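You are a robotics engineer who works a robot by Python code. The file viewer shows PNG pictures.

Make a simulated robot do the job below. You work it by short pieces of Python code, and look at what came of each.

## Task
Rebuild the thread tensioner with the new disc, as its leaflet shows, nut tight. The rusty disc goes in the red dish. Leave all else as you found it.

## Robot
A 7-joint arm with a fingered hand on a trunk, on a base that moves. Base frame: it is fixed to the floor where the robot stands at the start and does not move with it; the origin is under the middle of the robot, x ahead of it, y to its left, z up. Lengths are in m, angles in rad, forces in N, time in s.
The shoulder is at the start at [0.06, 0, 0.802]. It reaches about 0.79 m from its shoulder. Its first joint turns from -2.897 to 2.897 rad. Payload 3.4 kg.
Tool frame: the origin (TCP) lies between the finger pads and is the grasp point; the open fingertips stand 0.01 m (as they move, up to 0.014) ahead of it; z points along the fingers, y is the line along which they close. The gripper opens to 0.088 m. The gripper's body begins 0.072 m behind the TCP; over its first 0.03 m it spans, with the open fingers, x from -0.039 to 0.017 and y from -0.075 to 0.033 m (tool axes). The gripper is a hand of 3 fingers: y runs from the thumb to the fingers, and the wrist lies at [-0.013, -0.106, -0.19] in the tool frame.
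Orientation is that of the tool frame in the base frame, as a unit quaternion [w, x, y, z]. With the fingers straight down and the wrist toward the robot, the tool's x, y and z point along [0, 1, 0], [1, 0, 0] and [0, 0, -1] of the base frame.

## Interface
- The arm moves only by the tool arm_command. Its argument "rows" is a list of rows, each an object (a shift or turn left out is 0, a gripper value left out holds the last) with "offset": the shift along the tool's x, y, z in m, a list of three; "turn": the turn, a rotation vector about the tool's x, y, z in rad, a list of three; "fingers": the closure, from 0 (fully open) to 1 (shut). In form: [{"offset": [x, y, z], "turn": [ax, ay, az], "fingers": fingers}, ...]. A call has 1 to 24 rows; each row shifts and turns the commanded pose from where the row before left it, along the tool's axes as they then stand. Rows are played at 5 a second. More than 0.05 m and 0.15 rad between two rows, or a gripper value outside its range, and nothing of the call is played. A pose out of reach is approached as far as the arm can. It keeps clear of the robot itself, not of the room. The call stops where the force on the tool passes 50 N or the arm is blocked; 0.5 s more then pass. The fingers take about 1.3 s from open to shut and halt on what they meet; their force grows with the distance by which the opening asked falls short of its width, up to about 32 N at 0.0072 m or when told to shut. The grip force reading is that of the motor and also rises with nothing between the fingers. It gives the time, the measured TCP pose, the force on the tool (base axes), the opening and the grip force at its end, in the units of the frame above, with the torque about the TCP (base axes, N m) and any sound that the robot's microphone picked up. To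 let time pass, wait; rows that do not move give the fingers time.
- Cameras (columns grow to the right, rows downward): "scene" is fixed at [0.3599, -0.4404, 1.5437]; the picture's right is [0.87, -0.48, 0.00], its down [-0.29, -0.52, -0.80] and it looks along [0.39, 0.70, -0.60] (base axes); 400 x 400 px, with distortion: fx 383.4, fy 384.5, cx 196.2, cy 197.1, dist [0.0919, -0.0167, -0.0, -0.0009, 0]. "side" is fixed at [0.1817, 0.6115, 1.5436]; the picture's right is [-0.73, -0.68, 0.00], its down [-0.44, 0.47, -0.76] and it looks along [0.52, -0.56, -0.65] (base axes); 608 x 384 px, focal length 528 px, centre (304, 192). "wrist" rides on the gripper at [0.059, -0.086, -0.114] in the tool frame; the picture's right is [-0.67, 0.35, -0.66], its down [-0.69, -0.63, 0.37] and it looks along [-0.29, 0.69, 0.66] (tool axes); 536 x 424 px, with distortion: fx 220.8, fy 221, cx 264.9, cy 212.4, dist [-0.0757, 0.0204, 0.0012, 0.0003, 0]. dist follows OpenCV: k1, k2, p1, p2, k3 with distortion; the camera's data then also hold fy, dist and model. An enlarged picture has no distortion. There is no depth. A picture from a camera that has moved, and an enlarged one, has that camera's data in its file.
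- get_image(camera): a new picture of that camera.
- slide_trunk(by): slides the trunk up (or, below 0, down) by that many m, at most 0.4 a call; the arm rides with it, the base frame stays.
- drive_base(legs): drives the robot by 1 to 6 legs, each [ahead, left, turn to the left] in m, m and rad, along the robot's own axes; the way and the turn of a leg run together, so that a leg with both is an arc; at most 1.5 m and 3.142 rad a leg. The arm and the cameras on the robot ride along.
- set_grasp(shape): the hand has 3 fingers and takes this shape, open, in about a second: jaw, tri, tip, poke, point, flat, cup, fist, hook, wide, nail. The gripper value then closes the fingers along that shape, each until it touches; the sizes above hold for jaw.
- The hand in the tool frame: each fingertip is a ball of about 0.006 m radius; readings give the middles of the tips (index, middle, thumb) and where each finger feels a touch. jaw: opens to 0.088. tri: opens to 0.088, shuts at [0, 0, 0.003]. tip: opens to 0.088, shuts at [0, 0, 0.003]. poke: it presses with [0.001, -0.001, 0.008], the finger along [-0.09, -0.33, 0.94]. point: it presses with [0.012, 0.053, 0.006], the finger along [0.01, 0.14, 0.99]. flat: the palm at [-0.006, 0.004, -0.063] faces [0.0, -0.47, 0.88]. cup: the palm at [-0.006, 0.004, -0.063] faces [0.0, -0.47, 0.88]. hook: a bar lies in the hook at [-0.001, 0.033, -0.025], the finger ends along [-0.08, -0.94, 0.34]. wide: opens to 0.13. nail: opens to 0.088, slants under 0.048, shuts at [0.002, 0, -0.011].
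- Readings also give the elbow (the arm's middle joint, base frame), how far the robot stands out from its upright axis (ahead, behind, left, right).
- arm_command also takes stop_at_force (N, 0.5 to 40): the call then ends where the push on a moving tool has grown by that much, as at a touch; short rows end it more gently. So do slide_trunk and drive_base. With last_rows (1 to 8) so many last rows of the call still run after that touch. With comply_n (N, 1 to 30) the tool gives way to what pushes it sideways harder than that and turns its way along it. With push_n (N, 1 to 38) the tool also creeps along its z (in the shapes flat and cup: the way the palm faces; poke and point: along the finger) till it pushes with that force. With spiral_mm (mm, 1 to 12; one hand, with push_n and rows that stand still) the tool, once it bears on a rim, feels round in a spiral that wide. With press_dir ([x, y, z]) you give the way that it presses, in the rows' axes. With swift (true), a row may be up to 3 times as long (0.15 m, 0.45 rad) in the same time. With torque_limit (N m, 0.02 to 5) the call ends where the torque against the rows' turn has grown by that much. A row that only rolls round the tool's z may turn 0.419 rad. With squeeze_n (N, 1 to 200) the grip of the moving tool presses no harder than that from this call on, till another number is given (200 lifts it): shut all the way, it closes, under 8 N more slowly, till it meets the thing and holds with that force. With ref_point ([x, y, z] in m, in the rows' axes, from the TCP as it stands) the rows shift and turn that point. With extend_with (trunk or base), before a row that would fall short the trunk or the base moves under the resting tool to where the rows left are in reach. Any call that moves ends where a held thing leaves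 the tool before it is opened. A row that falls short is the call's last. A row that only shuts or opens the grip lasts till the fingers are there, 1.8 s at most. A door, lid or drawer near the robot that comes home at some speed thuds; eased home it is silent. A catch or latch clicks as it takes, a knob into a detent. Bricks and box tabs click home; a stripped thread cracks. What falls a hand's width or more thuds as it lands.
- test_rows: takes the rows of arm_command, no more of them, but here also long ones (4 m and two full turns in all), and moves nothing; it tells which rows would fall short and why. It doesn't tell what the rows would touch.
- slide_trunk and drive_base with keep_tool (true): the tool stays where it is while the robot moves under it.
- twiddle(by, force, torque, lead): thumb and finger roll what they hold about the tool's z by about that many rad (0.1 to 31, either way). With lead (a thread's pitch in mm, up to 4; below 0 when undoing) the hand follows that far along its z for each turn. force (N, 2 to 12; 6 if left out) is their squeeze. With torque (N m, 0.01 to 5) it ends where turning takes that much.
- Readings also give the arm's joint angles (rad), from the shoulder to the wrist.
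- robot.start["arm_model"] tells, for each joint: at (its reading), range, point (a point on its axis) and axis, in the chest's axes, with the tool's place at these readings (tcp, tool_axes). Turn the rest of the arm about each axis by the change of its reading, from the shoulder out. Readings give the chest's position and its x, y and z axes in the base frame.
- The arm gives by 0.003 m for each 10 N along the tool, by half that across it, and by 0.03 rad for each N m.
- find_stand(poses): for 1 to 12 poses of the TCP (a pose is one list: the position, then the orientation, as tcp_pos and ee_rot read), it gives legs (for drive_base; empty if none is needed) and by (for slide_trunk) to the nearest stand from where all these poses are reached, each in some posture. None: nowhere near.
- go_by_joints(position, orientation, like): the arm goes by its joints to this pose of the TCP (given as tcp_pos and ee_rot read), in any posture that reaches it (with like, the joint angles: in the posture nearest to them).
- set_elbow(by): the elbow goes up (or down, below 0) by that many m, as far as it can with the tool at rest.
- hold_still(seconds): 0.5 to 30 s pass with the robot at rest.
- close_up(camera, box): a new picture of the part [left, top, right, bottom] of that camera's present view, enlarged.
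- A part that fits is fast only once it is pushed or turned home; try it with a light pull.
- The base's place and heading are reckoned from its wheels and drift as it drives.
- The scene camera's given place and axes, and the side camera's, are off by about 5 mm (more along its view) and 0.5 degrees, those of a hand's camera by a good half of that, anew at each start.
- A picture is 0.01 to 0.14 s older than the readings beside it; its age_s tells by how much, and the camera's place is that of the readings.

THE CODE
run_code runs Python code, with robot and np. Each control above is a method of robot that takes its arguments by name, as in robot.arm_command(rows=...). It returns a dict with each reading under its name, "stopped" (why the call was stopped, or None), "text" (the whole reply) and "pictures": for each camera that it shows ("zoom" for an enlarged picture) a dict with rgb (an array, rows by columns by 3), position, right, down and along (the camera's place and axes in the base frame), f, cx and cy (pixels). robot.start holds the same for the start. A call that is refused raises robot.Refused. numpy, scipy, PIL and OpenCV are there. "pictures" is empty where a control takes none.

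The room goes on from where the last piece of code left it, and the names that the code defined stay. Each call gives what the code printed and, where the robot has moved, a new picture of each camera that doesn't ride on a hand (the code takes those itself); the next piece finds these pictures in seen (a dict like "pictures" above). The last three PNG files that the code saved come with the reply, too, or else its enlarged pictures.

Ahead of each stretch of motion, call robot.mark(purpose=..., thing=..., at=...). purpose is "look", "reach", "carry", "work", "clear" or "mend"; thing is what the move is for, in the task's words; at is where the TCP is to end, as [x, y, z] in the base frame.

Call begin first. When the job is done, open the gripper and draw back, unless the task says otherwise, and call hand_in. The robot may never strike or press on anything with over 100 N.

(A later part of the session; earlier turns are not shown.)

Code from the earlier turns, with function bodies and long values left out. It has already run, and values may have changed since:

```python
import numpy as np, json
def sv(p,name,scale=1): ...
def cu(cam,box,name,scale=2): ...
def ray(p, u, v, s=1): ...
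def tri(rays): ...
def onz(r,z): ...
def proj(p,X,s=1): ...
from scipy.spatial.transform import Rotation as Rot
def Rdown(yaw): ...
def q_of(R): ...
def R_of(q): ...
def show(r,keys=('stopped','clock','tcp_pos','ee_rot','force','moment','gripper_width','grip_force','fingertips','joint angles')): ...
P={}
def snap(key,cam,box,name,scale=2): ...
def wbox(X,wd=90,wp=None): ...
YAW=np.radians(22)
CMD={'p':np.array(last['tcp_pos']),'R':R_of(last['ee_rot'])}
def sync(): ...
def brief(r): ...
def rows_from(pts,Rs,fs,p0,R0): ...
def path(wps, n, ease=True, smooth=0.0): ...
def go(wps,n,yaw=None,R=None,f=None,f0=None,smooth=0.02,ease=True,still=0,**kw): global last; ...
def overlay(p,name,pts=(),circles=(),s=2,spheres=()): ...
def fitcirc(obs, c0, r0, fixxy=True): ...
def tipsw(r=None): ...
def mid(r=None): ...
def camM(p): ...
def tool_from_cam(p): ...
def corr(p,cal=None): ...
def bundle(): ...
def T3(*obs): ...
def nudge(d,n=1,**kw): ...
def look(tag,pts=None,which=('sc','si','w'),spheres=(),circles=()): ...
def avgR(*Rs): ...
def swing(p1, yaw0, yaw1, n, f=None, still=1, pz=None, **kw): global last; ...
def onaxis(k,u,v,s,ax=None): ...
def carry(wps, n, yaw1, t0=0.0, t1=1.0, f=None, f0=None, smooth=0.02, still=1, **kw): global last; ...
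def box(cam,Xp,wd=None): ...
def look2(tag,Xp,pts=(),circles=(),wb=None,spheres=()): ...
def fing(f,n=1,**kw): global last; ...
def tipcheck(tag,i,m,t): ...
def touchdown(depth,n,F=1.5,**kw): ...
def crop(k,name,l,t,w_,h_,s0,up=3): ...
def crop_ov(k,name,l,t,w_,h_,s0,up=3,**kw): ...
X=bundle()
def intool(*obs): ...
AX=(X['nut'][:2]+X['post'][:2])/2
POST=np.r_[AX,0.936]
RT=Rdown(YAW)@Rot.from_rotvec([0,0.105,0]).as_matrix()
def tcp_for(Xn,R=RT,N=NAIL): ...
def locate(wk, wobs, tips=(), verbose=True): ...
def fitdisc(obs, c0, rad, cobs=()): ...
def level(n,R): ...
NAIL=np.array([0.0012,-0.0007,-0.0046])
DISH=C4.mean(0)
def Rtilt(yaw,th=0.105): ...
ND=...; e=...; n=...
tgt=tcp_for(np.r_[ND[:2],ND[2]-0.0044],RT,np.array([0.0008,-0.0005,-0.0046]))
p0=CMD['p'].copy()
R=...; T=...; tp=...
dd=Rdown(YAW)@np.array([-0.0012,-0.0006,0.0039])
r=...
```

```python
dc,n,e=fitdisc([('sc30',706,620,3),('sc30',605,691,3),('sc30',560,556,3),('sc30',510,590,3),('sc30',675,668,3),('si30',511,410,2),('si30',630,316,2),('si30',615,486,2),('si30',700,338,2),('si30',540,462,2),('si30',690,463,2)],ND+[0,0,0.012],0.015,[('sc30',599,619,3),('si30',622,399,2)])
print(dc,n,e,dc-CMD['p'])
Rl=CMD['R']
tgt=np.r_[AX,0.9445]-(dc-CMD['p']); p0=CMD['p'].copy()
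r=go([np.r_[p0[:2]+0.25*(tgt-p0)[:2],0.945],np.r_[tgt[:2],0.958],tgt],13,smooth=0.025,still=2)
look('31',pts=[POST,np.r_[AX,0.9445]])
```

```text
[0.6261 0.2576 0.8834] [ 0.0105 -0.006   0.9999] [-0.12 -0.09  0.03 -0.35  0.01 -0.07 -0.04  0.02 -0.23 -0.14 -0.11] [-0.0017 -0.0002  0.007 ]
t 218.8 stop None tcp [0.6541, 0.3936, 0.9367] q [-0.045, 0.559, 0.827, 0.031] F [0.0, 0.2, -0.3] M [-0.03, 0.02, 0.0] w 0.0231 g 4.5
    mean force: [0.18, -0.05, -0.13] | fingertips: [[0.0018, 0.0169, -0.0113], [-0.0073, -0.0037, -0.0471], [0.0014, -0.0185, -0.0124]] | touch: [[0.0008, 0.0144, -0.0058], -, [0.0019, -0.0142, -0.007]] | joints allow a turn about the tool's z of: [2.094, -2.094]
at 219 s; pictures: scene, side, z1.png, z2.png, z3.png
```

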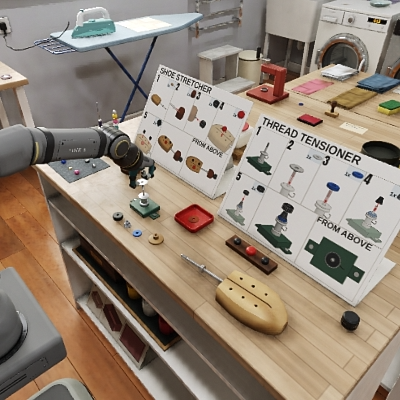

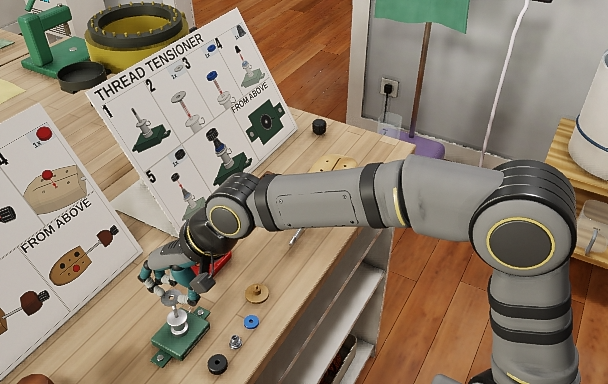

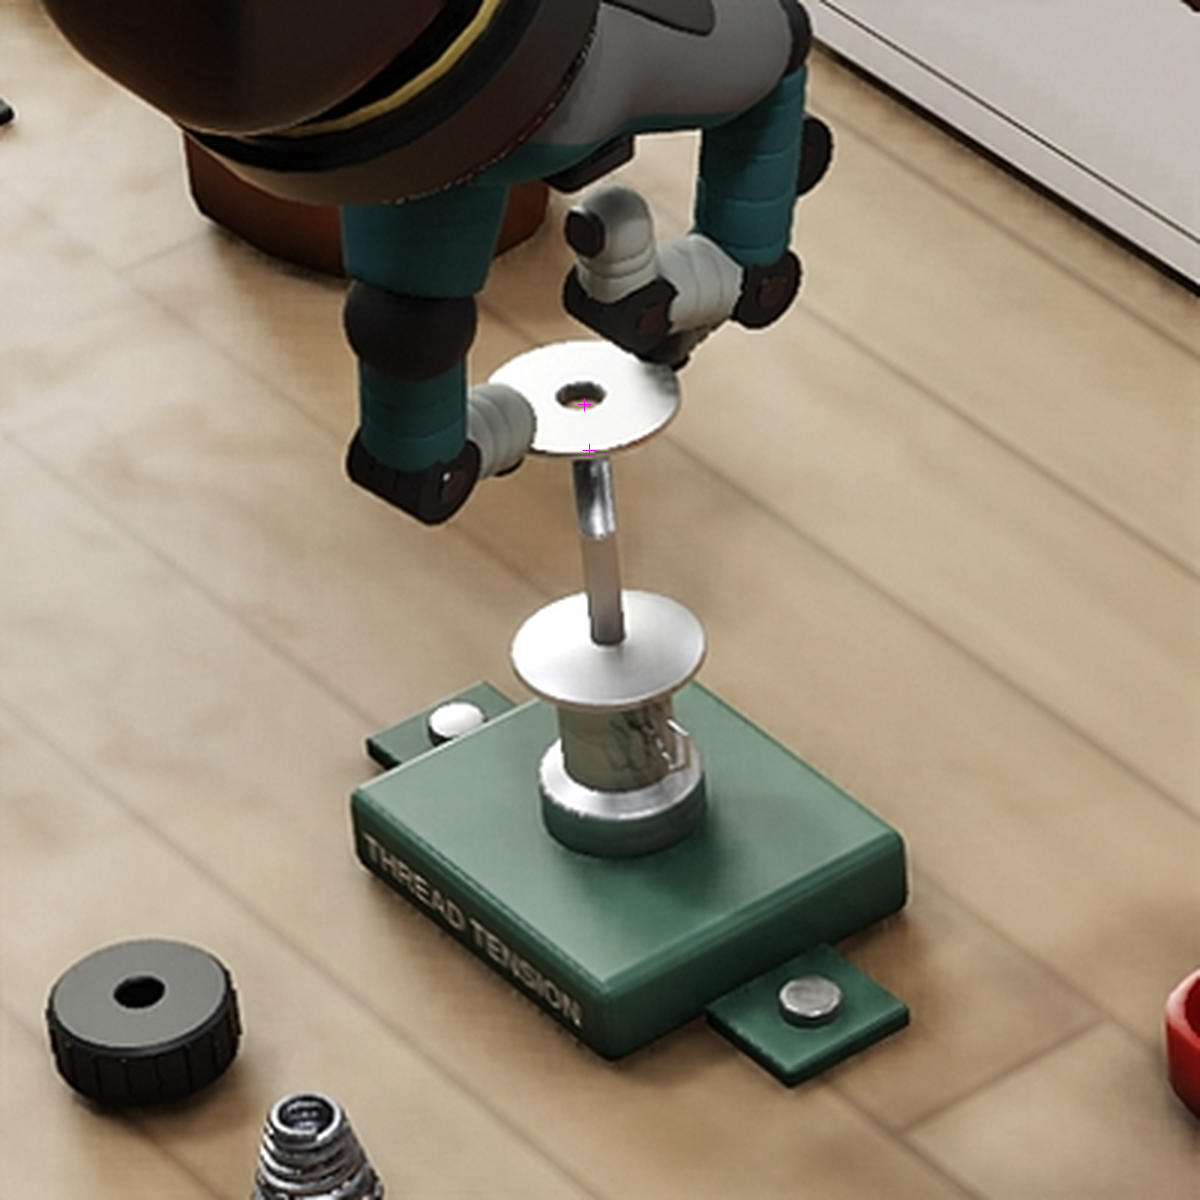

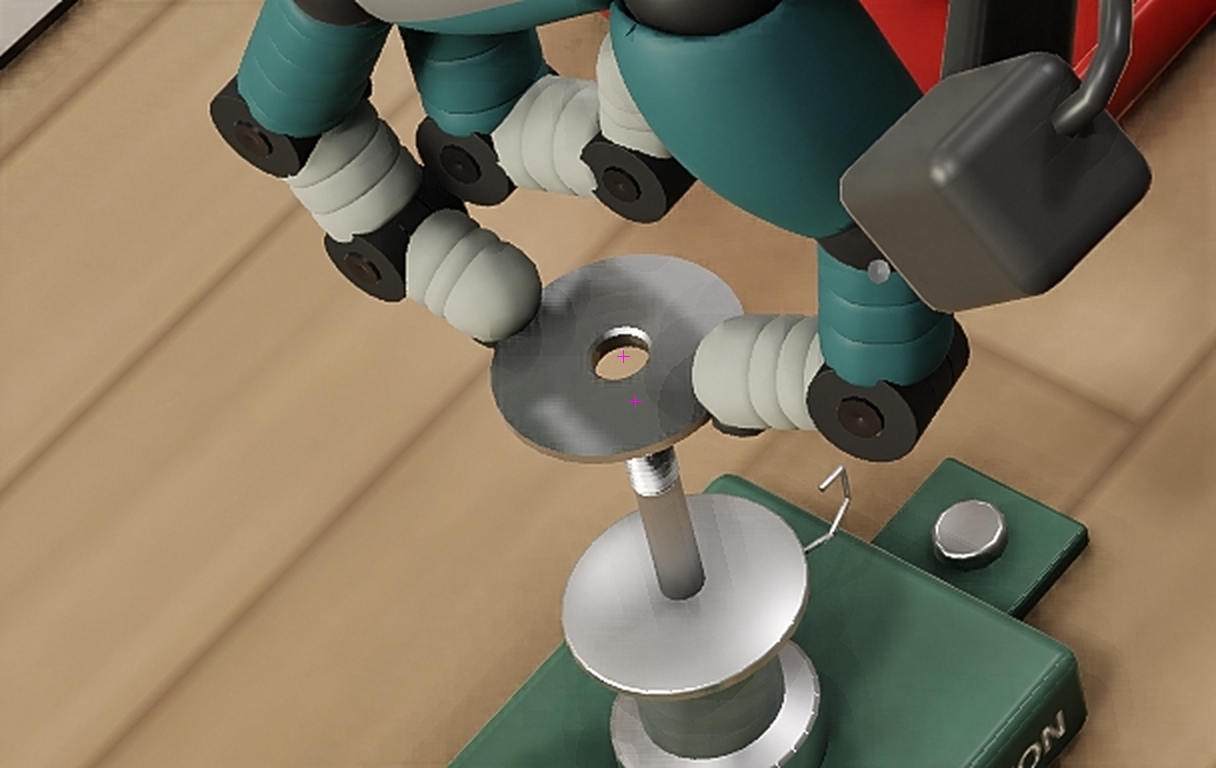

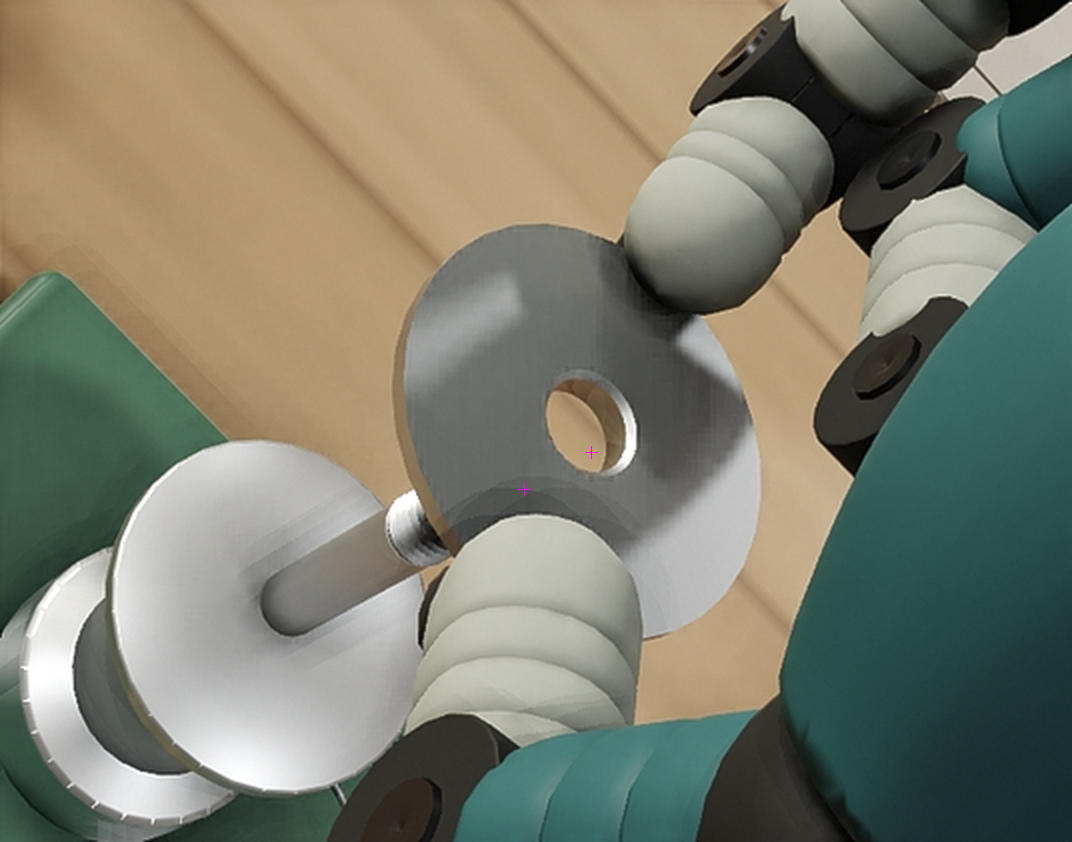

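```python
dc,e=T3(('sc31',581,395,3),('si31',619,352,2)); print(dc,e,1000*(dc[:2]-AX))
d=AX-dc[:2]
r=nudge([d[0],d[1],-0.003],1)
r=touchdown(dc[2]-0.003-0.929,6,2.0)
look('32',pts=[POST])
```

```text
[0.6522 0.3934 0.946 ] [0.07 0.07] [-0.2445  0.5075]
t 219.4 stop None tcp [0.6537, 0.3932, 0.9335] q [-0.046, 0.559, 0.827, 0.03] F [-0.5, 0.4, -0.1] M [0.01, -0.01, 0.01] w 0.0231 g 5.1
    fingertips: [[0.0018, 0.0169, -0.0113], [-0.0073, -0.0037, -0.0471], [0.0014, -0.0185, -0.0124]] | touch: [[0.001, 0.0136, -0.0059], -, [0.0021, -0.0144, -0.0064]] | joints allow a turn about the tool's z of: [2.094, -2.094]
t 220.6 stop stopped in row 4: the force on the tool changed by as much as was asked; the commanded pose now lies on the row's line, as far along as the tool got tcp [0.6534, 0.393, 0.9296] q [-0.046, 0.559, 0.827, 0.03] F [-0.1, -1.4, -0.9] M [-0.03, -0.03, -0.01] w 0.0231 g 4.9
    fingertips: [[0.0018, 0.0169, -0.0113], [-0.0073, -0.0037, -0.0471], [0.0016, -0.0191, -0.0123]] | touch: [[0.0006, 0.0133, -0.0063], -, [0.0016, -0.0142, -0.0061]] | joints allow a turn about the tool's z of: [2.094, -2.094] | stopped in row 4: the force on the tool changed by as much as was asked; the commanded pose now lies on the row's line, as far along as the tool got
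at 221 s; pictures: scene, side, z1.png, z2.png, z3.png
```

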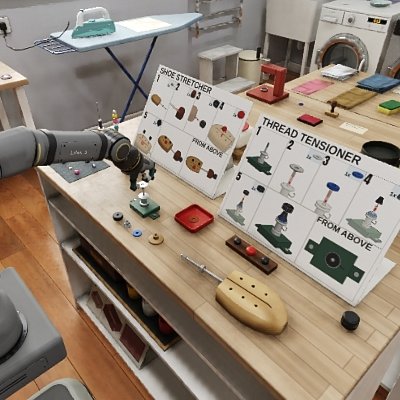

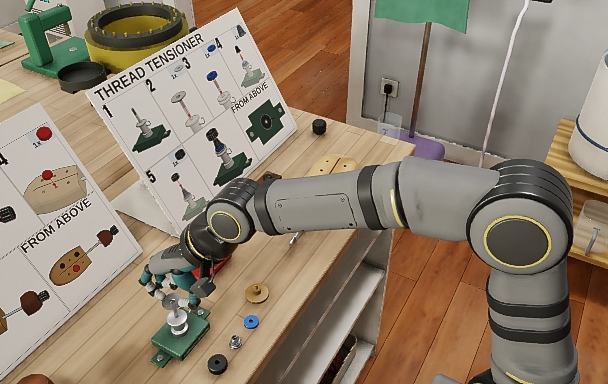

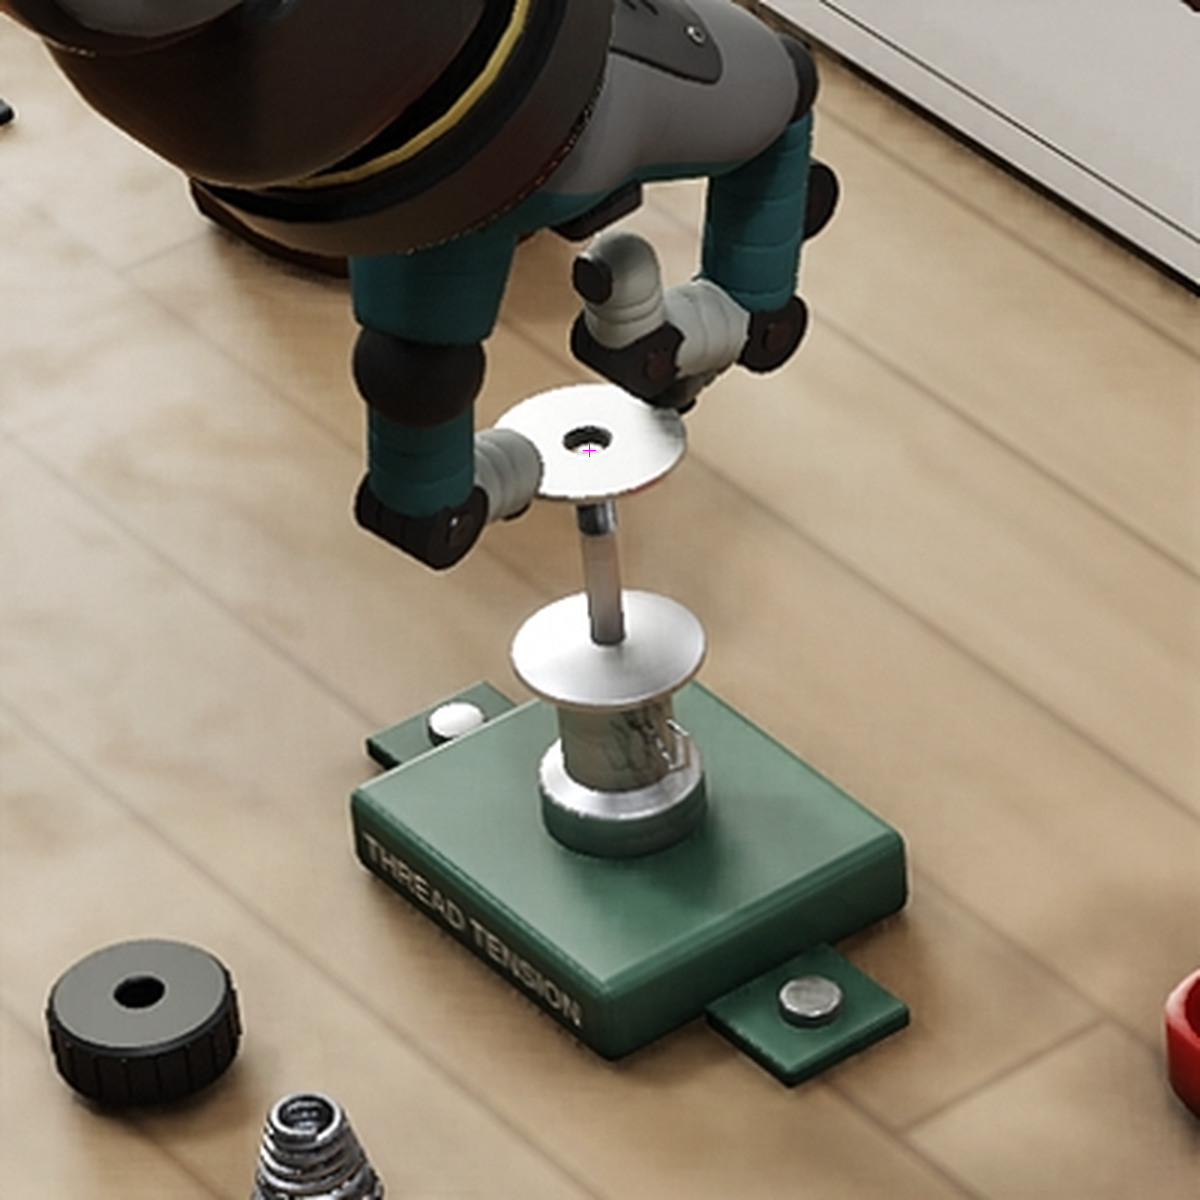

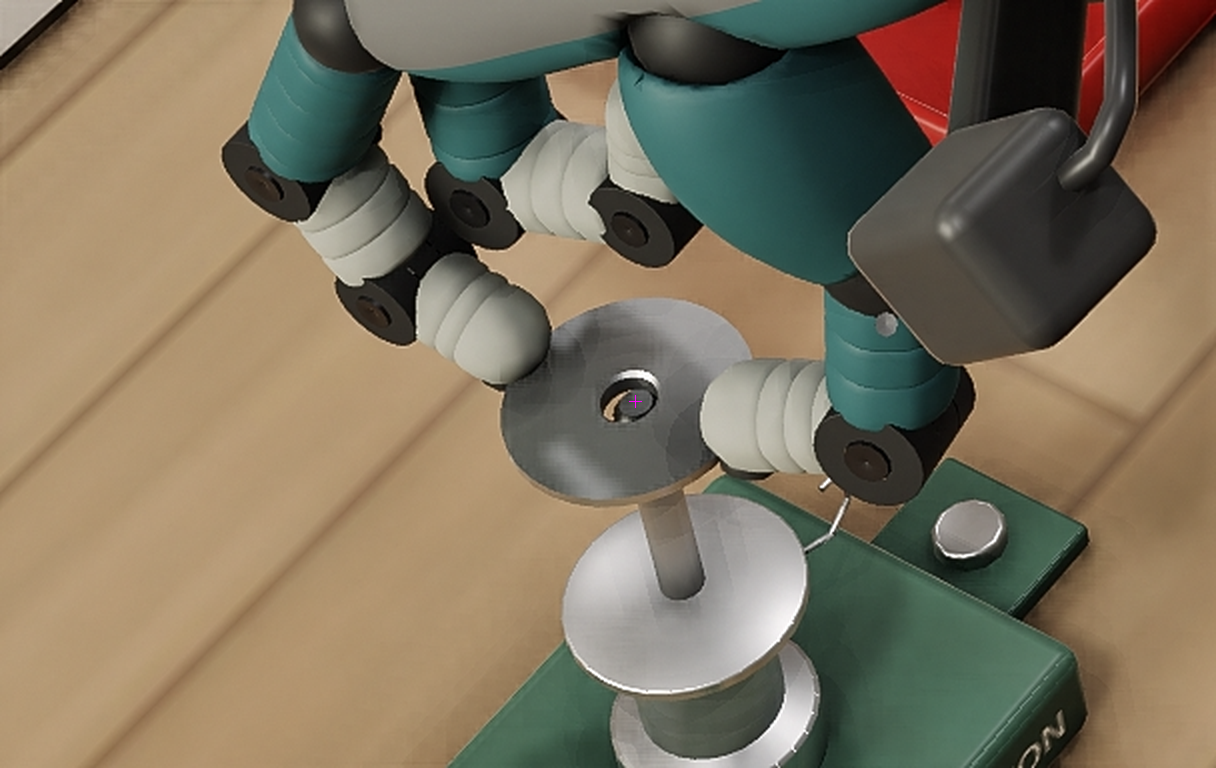

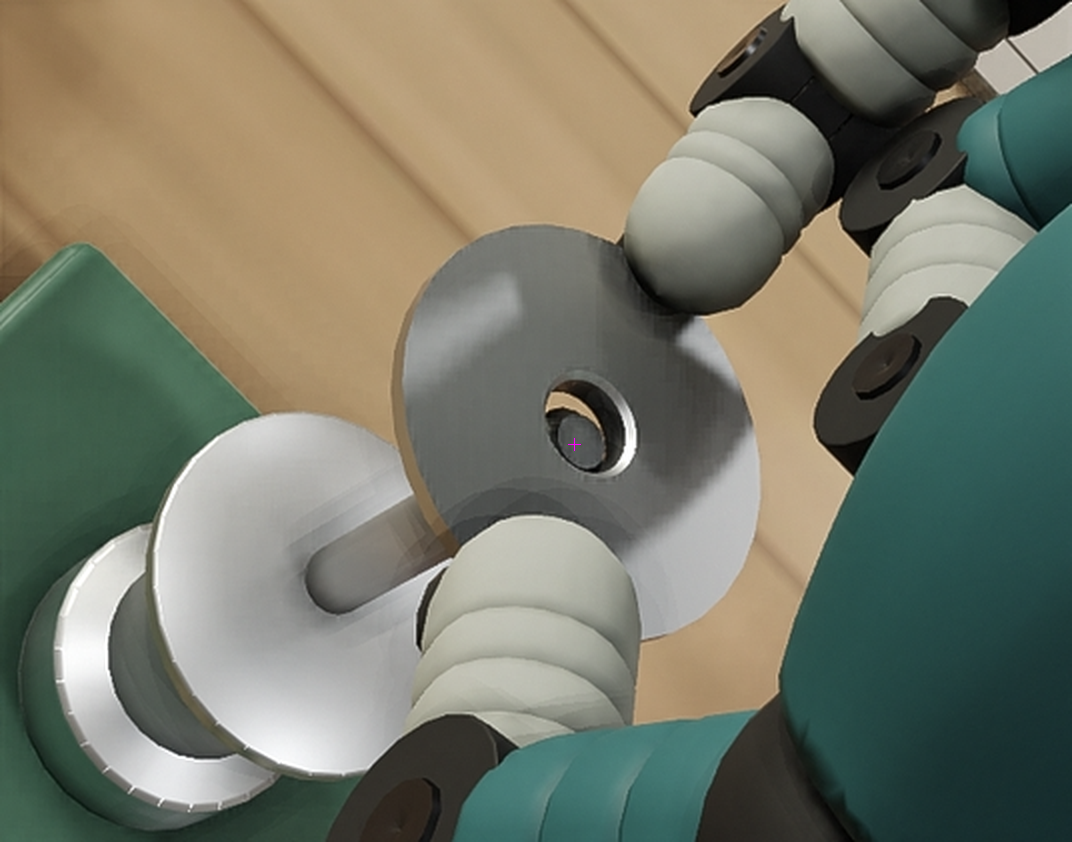

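```python
dc,e=T3(('sc32',587,438,3),('si32',629,395,2)); print(dc,e,1000*(dc[:2]-AX))
# offset in the hand camera: hole centre (591,423) against the post tip (579,440)
c=corr(P['w32']); a=onz(ray(c,591,423,2),dc[2]); b=onz(ray(c,579,440,2),0.936); print('wrist',1000*(a-b))
d=0.5*((AX-dc[:2])+(b-a)[:2]); print(d)
r=nudge([d[0],d[1],0],1)
r=touchdown(0.012,6,2.5)
look('33',pts=[POST])
```

```text
[0.6524 0.3935 0.9379] [0.01 0.01] [-0.0148  0.5825]
wrist [0.1755 0.6031 1.8709]
[-0.0001 -0.0006]
t 220.9 stop None tcp [0.6534, 0.393, 0.9296] q [-0.046, 0.559, 0.827, 0.03] F [0.5, -0.5, -0.7] M [-0.01, 0.0, -0.01] w 0.0231 g 5.1
    fingertips: [[0.0018, 0.0169, -0.0113], [-0.0073, -0.0037, -0.0471], [0.0016, -0.0191, -0.0123]] | touch: [[0.002, 0.0139, -0.0064], -, [0.0021, -0.0138, -0.0074]] | joints allow a turn about the tool's z of: [2.094, -2.094]
t 222.6 stop None tcp [0.6536, 0.3929, 0.9173] q [-0.045, 0.559, 0.827, 0.031] F [-2.1, 0.4, 0.3] M [0.0, -0.03, -0.01] w 0.0225 g 4.8
    fingertips: [[0.0018, 0.0169, -0.0113], [-0.0073, -0.0037, -0.0471], [0.0016, -0.0191, -0.0123]] | touch: [[0.0006, 0.014, -0.0059], -, [0.0021, -0.0147, -0.0066]] | joints allow a turn about the tool's z of: [2.094, -2.094]
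at 223 s; pictures: scene, side, z1.png, z2.png, z3.png
```

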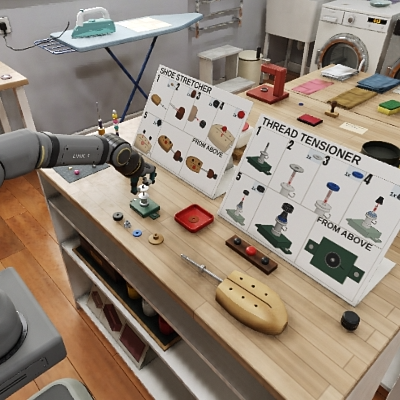

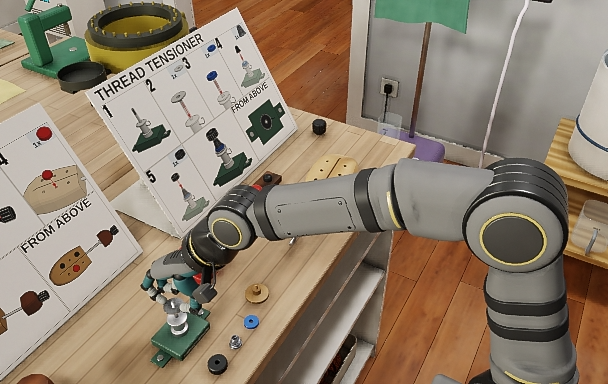

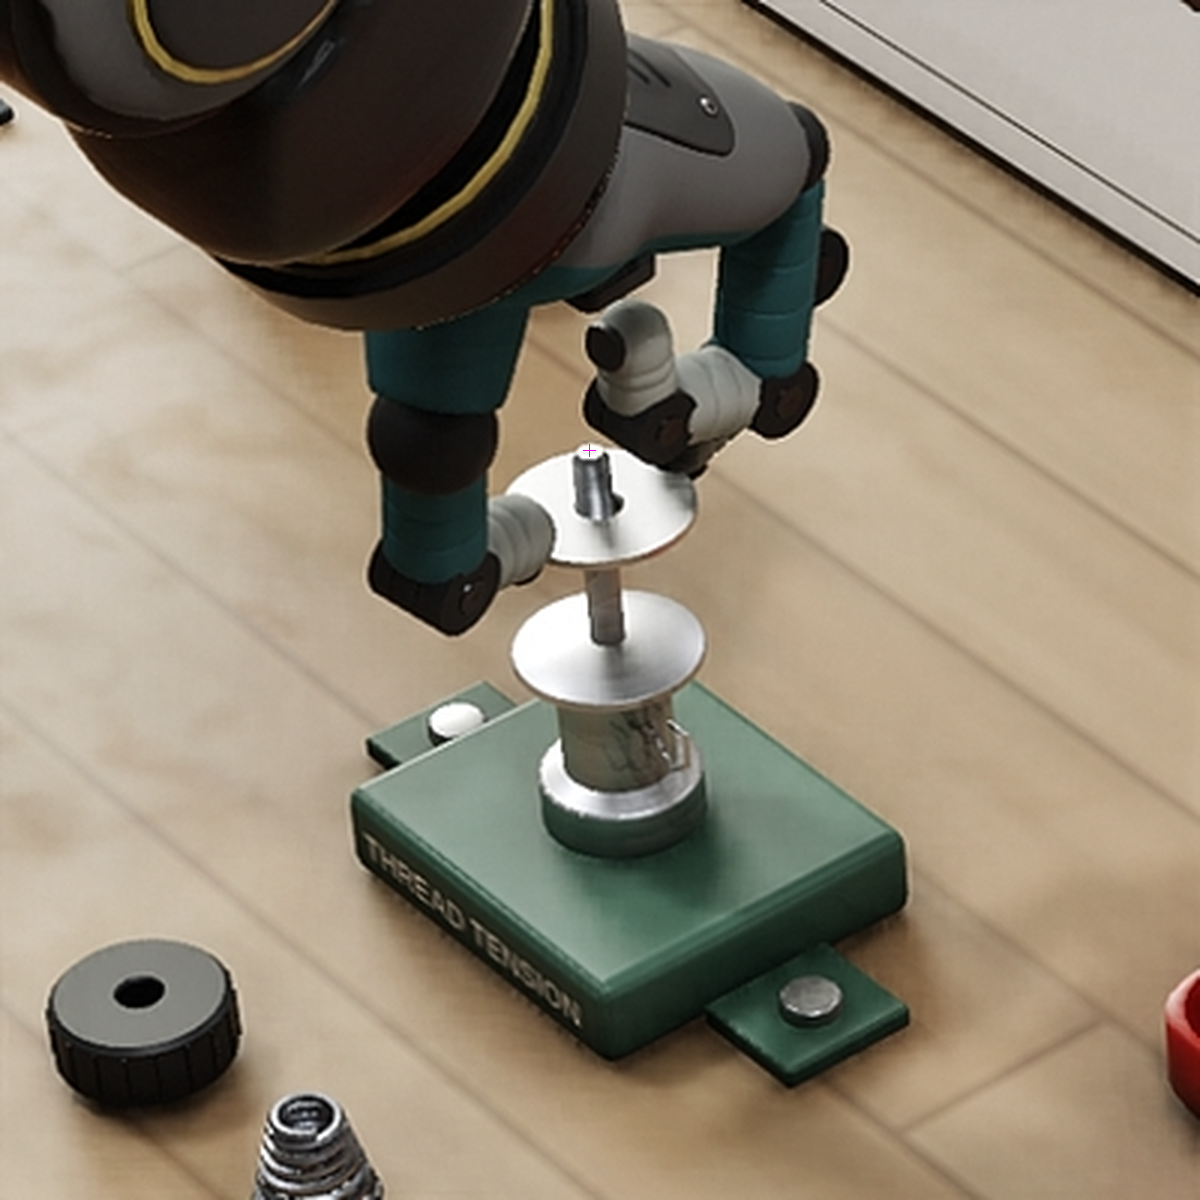

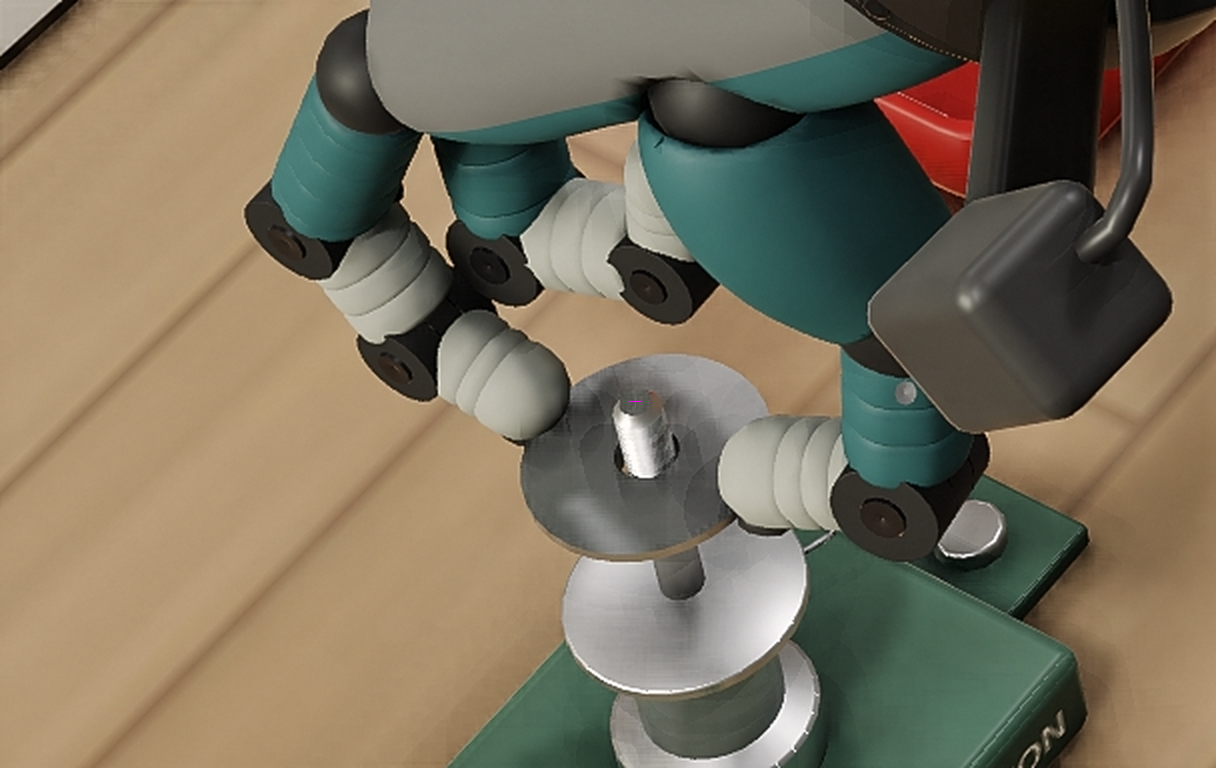

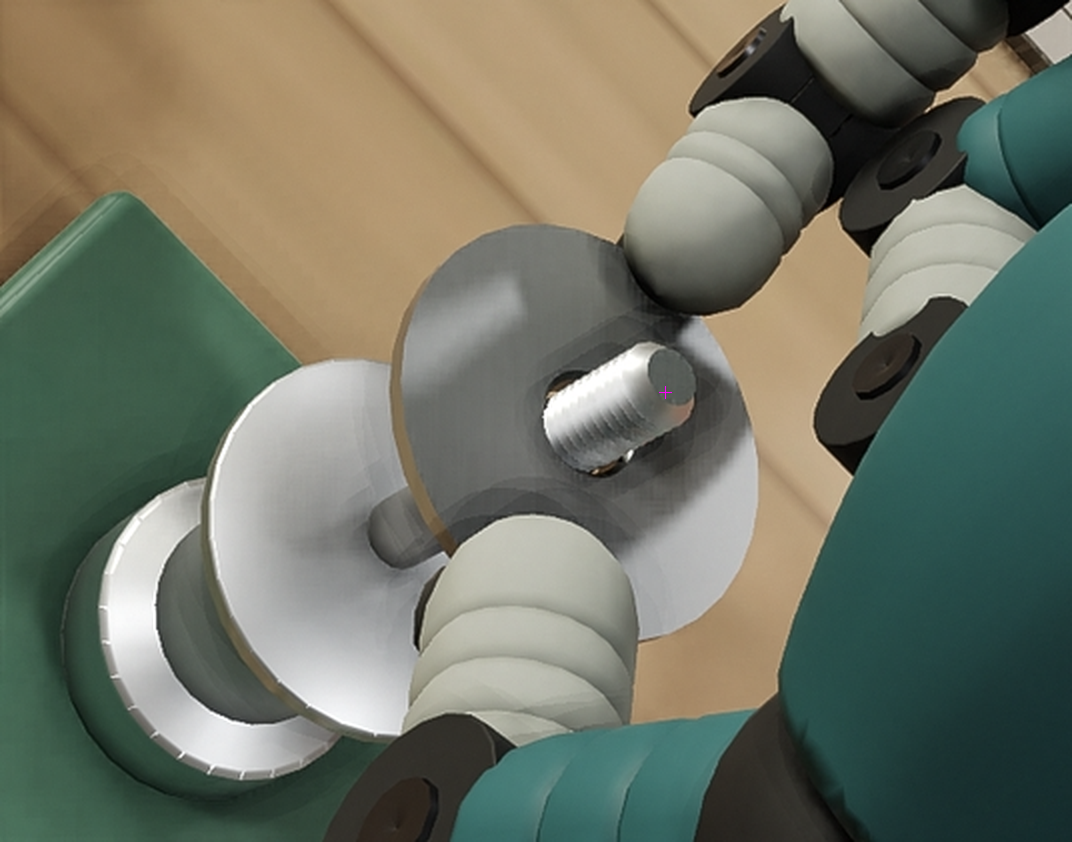

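```python
dc,e=T3(('sc33',599,503,3),('si33',646,452,2)); print(dc,e,1000*(dc[:2]-AX))
r=nudge([-0.0008,0.0001,-0.004],1)
r=touchdown(dc[2]-0.004-0.9044+0.002,7,3.0)
look('34',pts=[POST,np.r_[AX,0.9044]])
```

```text
[0.6531 0.3929 0.9259] [0.02 0.02] [0.6444 0.0096]
t 223.5 stop None tcp [0.6534, 0.3933, 0.913] q [-0.045, 0.559, 0.827, 0.031] F [0.1, -1.0, 1.0] M [0.02, 0.0, 0.0] w 0.0225 g 5.2
    fingertips: [[0.0018, 0.0169, -0.0113], [-0.0073, -0.0037, -0.0471], [0.0016, -0.0191, -0.0123]] | touch: [[0.0006, 0.0141, -0.0059], -, [0.0017, -0.015, -0.0059]] | joints allow a turn about the tool's z of: [2.269, -2.094]
t 225.8 stop stopped in row 7: the force on the tool changed by as much as was asked; the commanded pose now lies on the row's line, as far along as the tool got tcp [0.6545, 0.3932, 0.8968] q [-0.045, 0.559, 0.827, 0.031] F [-2.2, 0.3, 2.0] M [0.02, 0.01, 0.0] w 0.0213 g 5.1
    fingertips: [[0.0017, 0.0164, -0.0101], [-0.0082, -0.0023, -0.0485], [0.001, -0.0191, -0.0108]] | touch: [[-0.0004, 0.0134, -0.0067], -, [0.0019, -0.0144, -0.0062]] | joints allow a turn about the tool's z of: [2.269, -2.094] | stopped in row 7: the force on the tool changed by as much as was asked; the commanded pose now lies on the row's line, as far along as the tool got
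at 226 s; pictures: scene, side, z1.png, z2.png, z3.png
```

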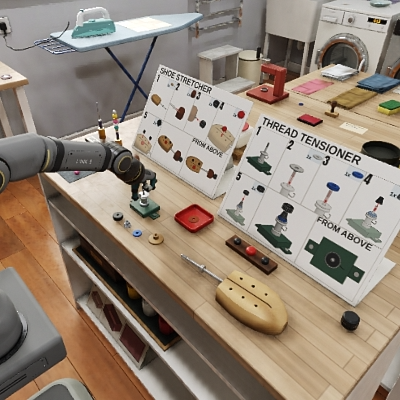

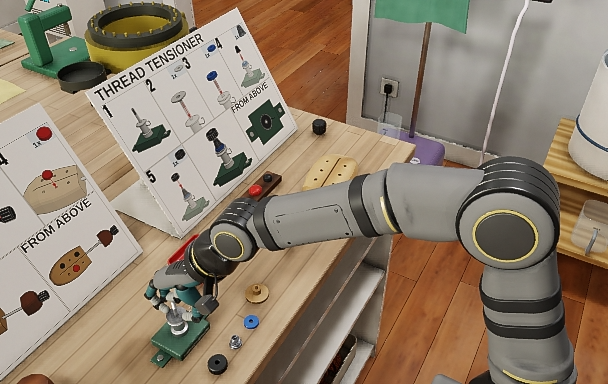

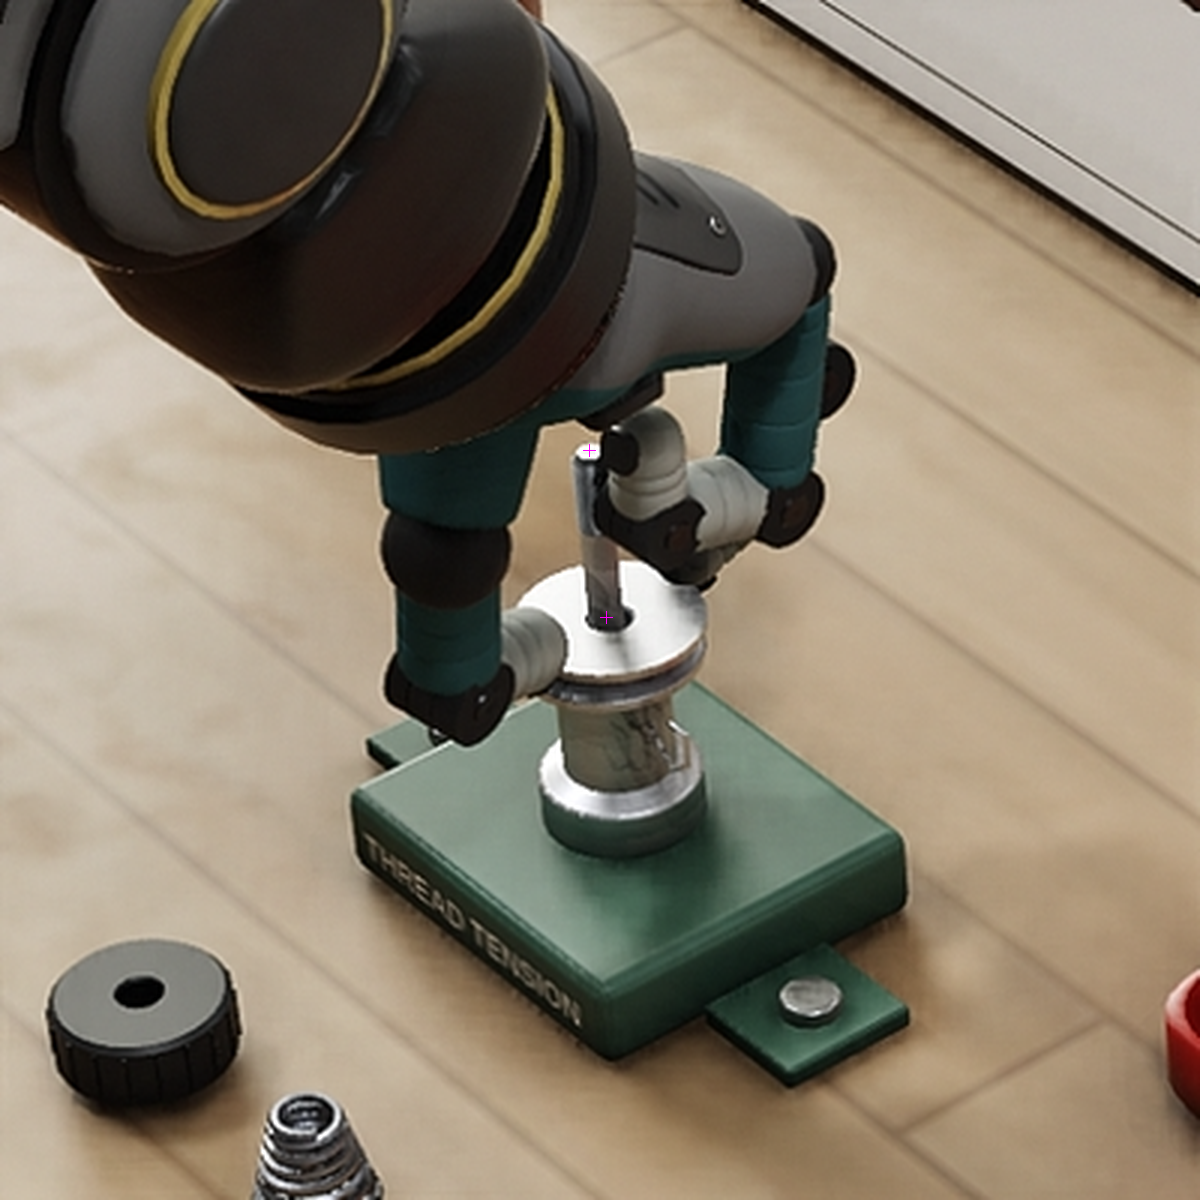

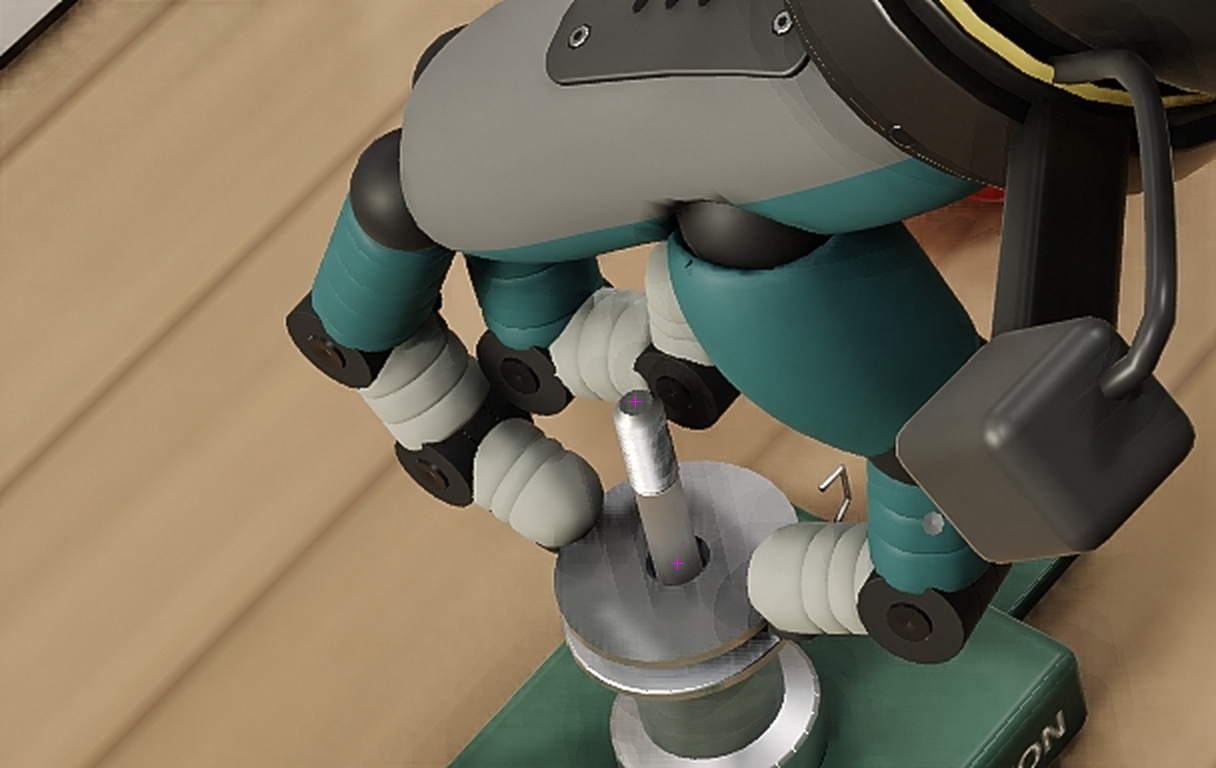

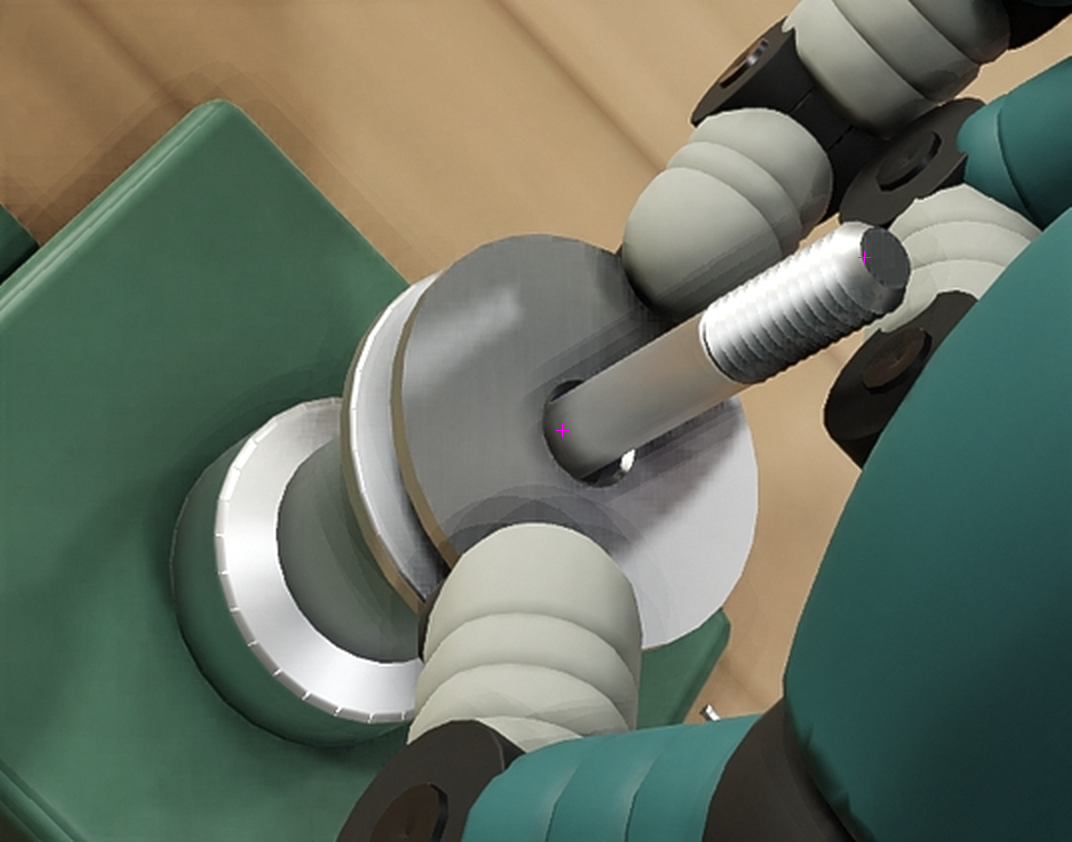

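```python
print('disc',T3(('sc34',609,616,3),('si34',677,559,2)))
T,R,tp=locate('w34',[(POST,885,256),(T3(('sc34',609,616,3),('si34',677,559,2))[0],589,433)],[('sc34',2,528,645,3),('si34',2,801,575,2),('si34',0,555,501,2)])
CMD['p']=0.5*(CMD['p']+T); CMD['p'][2]=T[2]-0.0005
WA=T3(('sc30',273,649,3),('si24',601,422,2))[0]
robot.mark(purpose='clear',thing='new disc',at=[*AX,0.945])
fing(0.6)
snap('si35','side',box('side',np.r_[WA[:2]+[-0.008,0.04],0.86]),'z2.png')
p0=CMD['p'].copy()
tgt=tcp_for(np.r_[WA[:2],0.8527],RT,np.array([0.0012,-0.0007,-0.0046])); print(WA,tgt)
robot.mark(purpose='reach',thing='blue washer',at=list(tgt))
r=go([np.r_[p0[:2]-[0.0006,0],0.925]],3,ease=False)
r=go([np.r_[p0[:2]-[0.0006,0],0.952],np.r_[tgt[:2],0.945],tgt+[0,0,0.010]],12,R=RT,f=0.63,smooth=0.018)
r=go([tgt],3,still=1,stop_at_force=3)
look2('36',WA+[0,0,0.01],pts=[WA])
```

```text
disc (array([0.6528, 0.3926, 0.9047]), array([0.02, 0.02]))
true tcp [0.6537 0.3926 0.8972] cmd [0.6535 0.3921 0.8968] diff [0.2 0.5 0.4] cost 4.4
  tip 0 [0.6688 0.3989 0.9077] rel axis [-0.5 17.4]
  tip 1 [0.6565 0.3793 0.9446] rel axis [-14.1  -1.3]
  tip 2 [0.6366 0.3853 0.9091] rel axis [ -1.2 -17.6]
t 227.1 stop None tcp [0.6533, 0.3921, 0.8955] q [-0.046, 0.559, 0.827, 0.03] F [-0.1, -1.1, 0.7] M [0.02, 0.01, 0.02] w 0.0341 g 0.0
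    mean force: [-0.26, 0.05, 0.35] | fingertips: [[0.001, 0.0246, -0.0095], [-0.0074, -0.0032, -0.0409], [0.0002, -0.0238, -0.0111]] | joints allow a turn about the tool's z of: [2.269, -2.094]
[0.5923 0.303  0.8564] [0.5932 0.3026 0.848 ]
t 228.2 stop None tcp [0.6519, 0.3929, 0.9258] q [-0.045, 0.559, 0.827, 0.031] F [0.9, 0.4, 0.2] M [-0.03, -0.02, -0.01] w 0.0341 g 0.0
    fingertips: [[0.001, 0.0246, -0.0095], [-0.0077, -0.0025, -0.0404], [0.0002, -0.0238, -0.0111]] | joints allow a turn about the tool's z of: [2.094, -2.094]
t 231.0 stop None tcp [0.5928, 0.3036, 0.856] q [-0.046, 0.559, 0.827, 0.03] F [0.1, -0.1, -0.7] M [-0.01, -0.02, 0.03] w 0.0339 g 0.1
    fingertips: [[0.0017, 0.0229, -0.0112], [-0.0077, -0.0025, -0.0404], [0.0007, -0.0228, -0.0119]] | joints allow a turn about the tool's z of: [0.0, -3.316]
t 232.0 stop None tcp [0.5932, 0.303, 0.8469] q [-0.046, 0.559, 0.827, 0.03] F [-0.1, 0.4, -0.4] M [-0.02, -0.03, 0.02] w 0.0339 g 0.0
    fingertips: [[0.0017, 0.0229, -0.0112], [-0.0077, -0.0025, -0.0404], [0.0007, -0.0228, -0.0119]] | joints allow a turn about the tool's z of: [0.0, -3.316]
at 232 s; pictures: scene, side, z1.png, z2.png, z3.png
```

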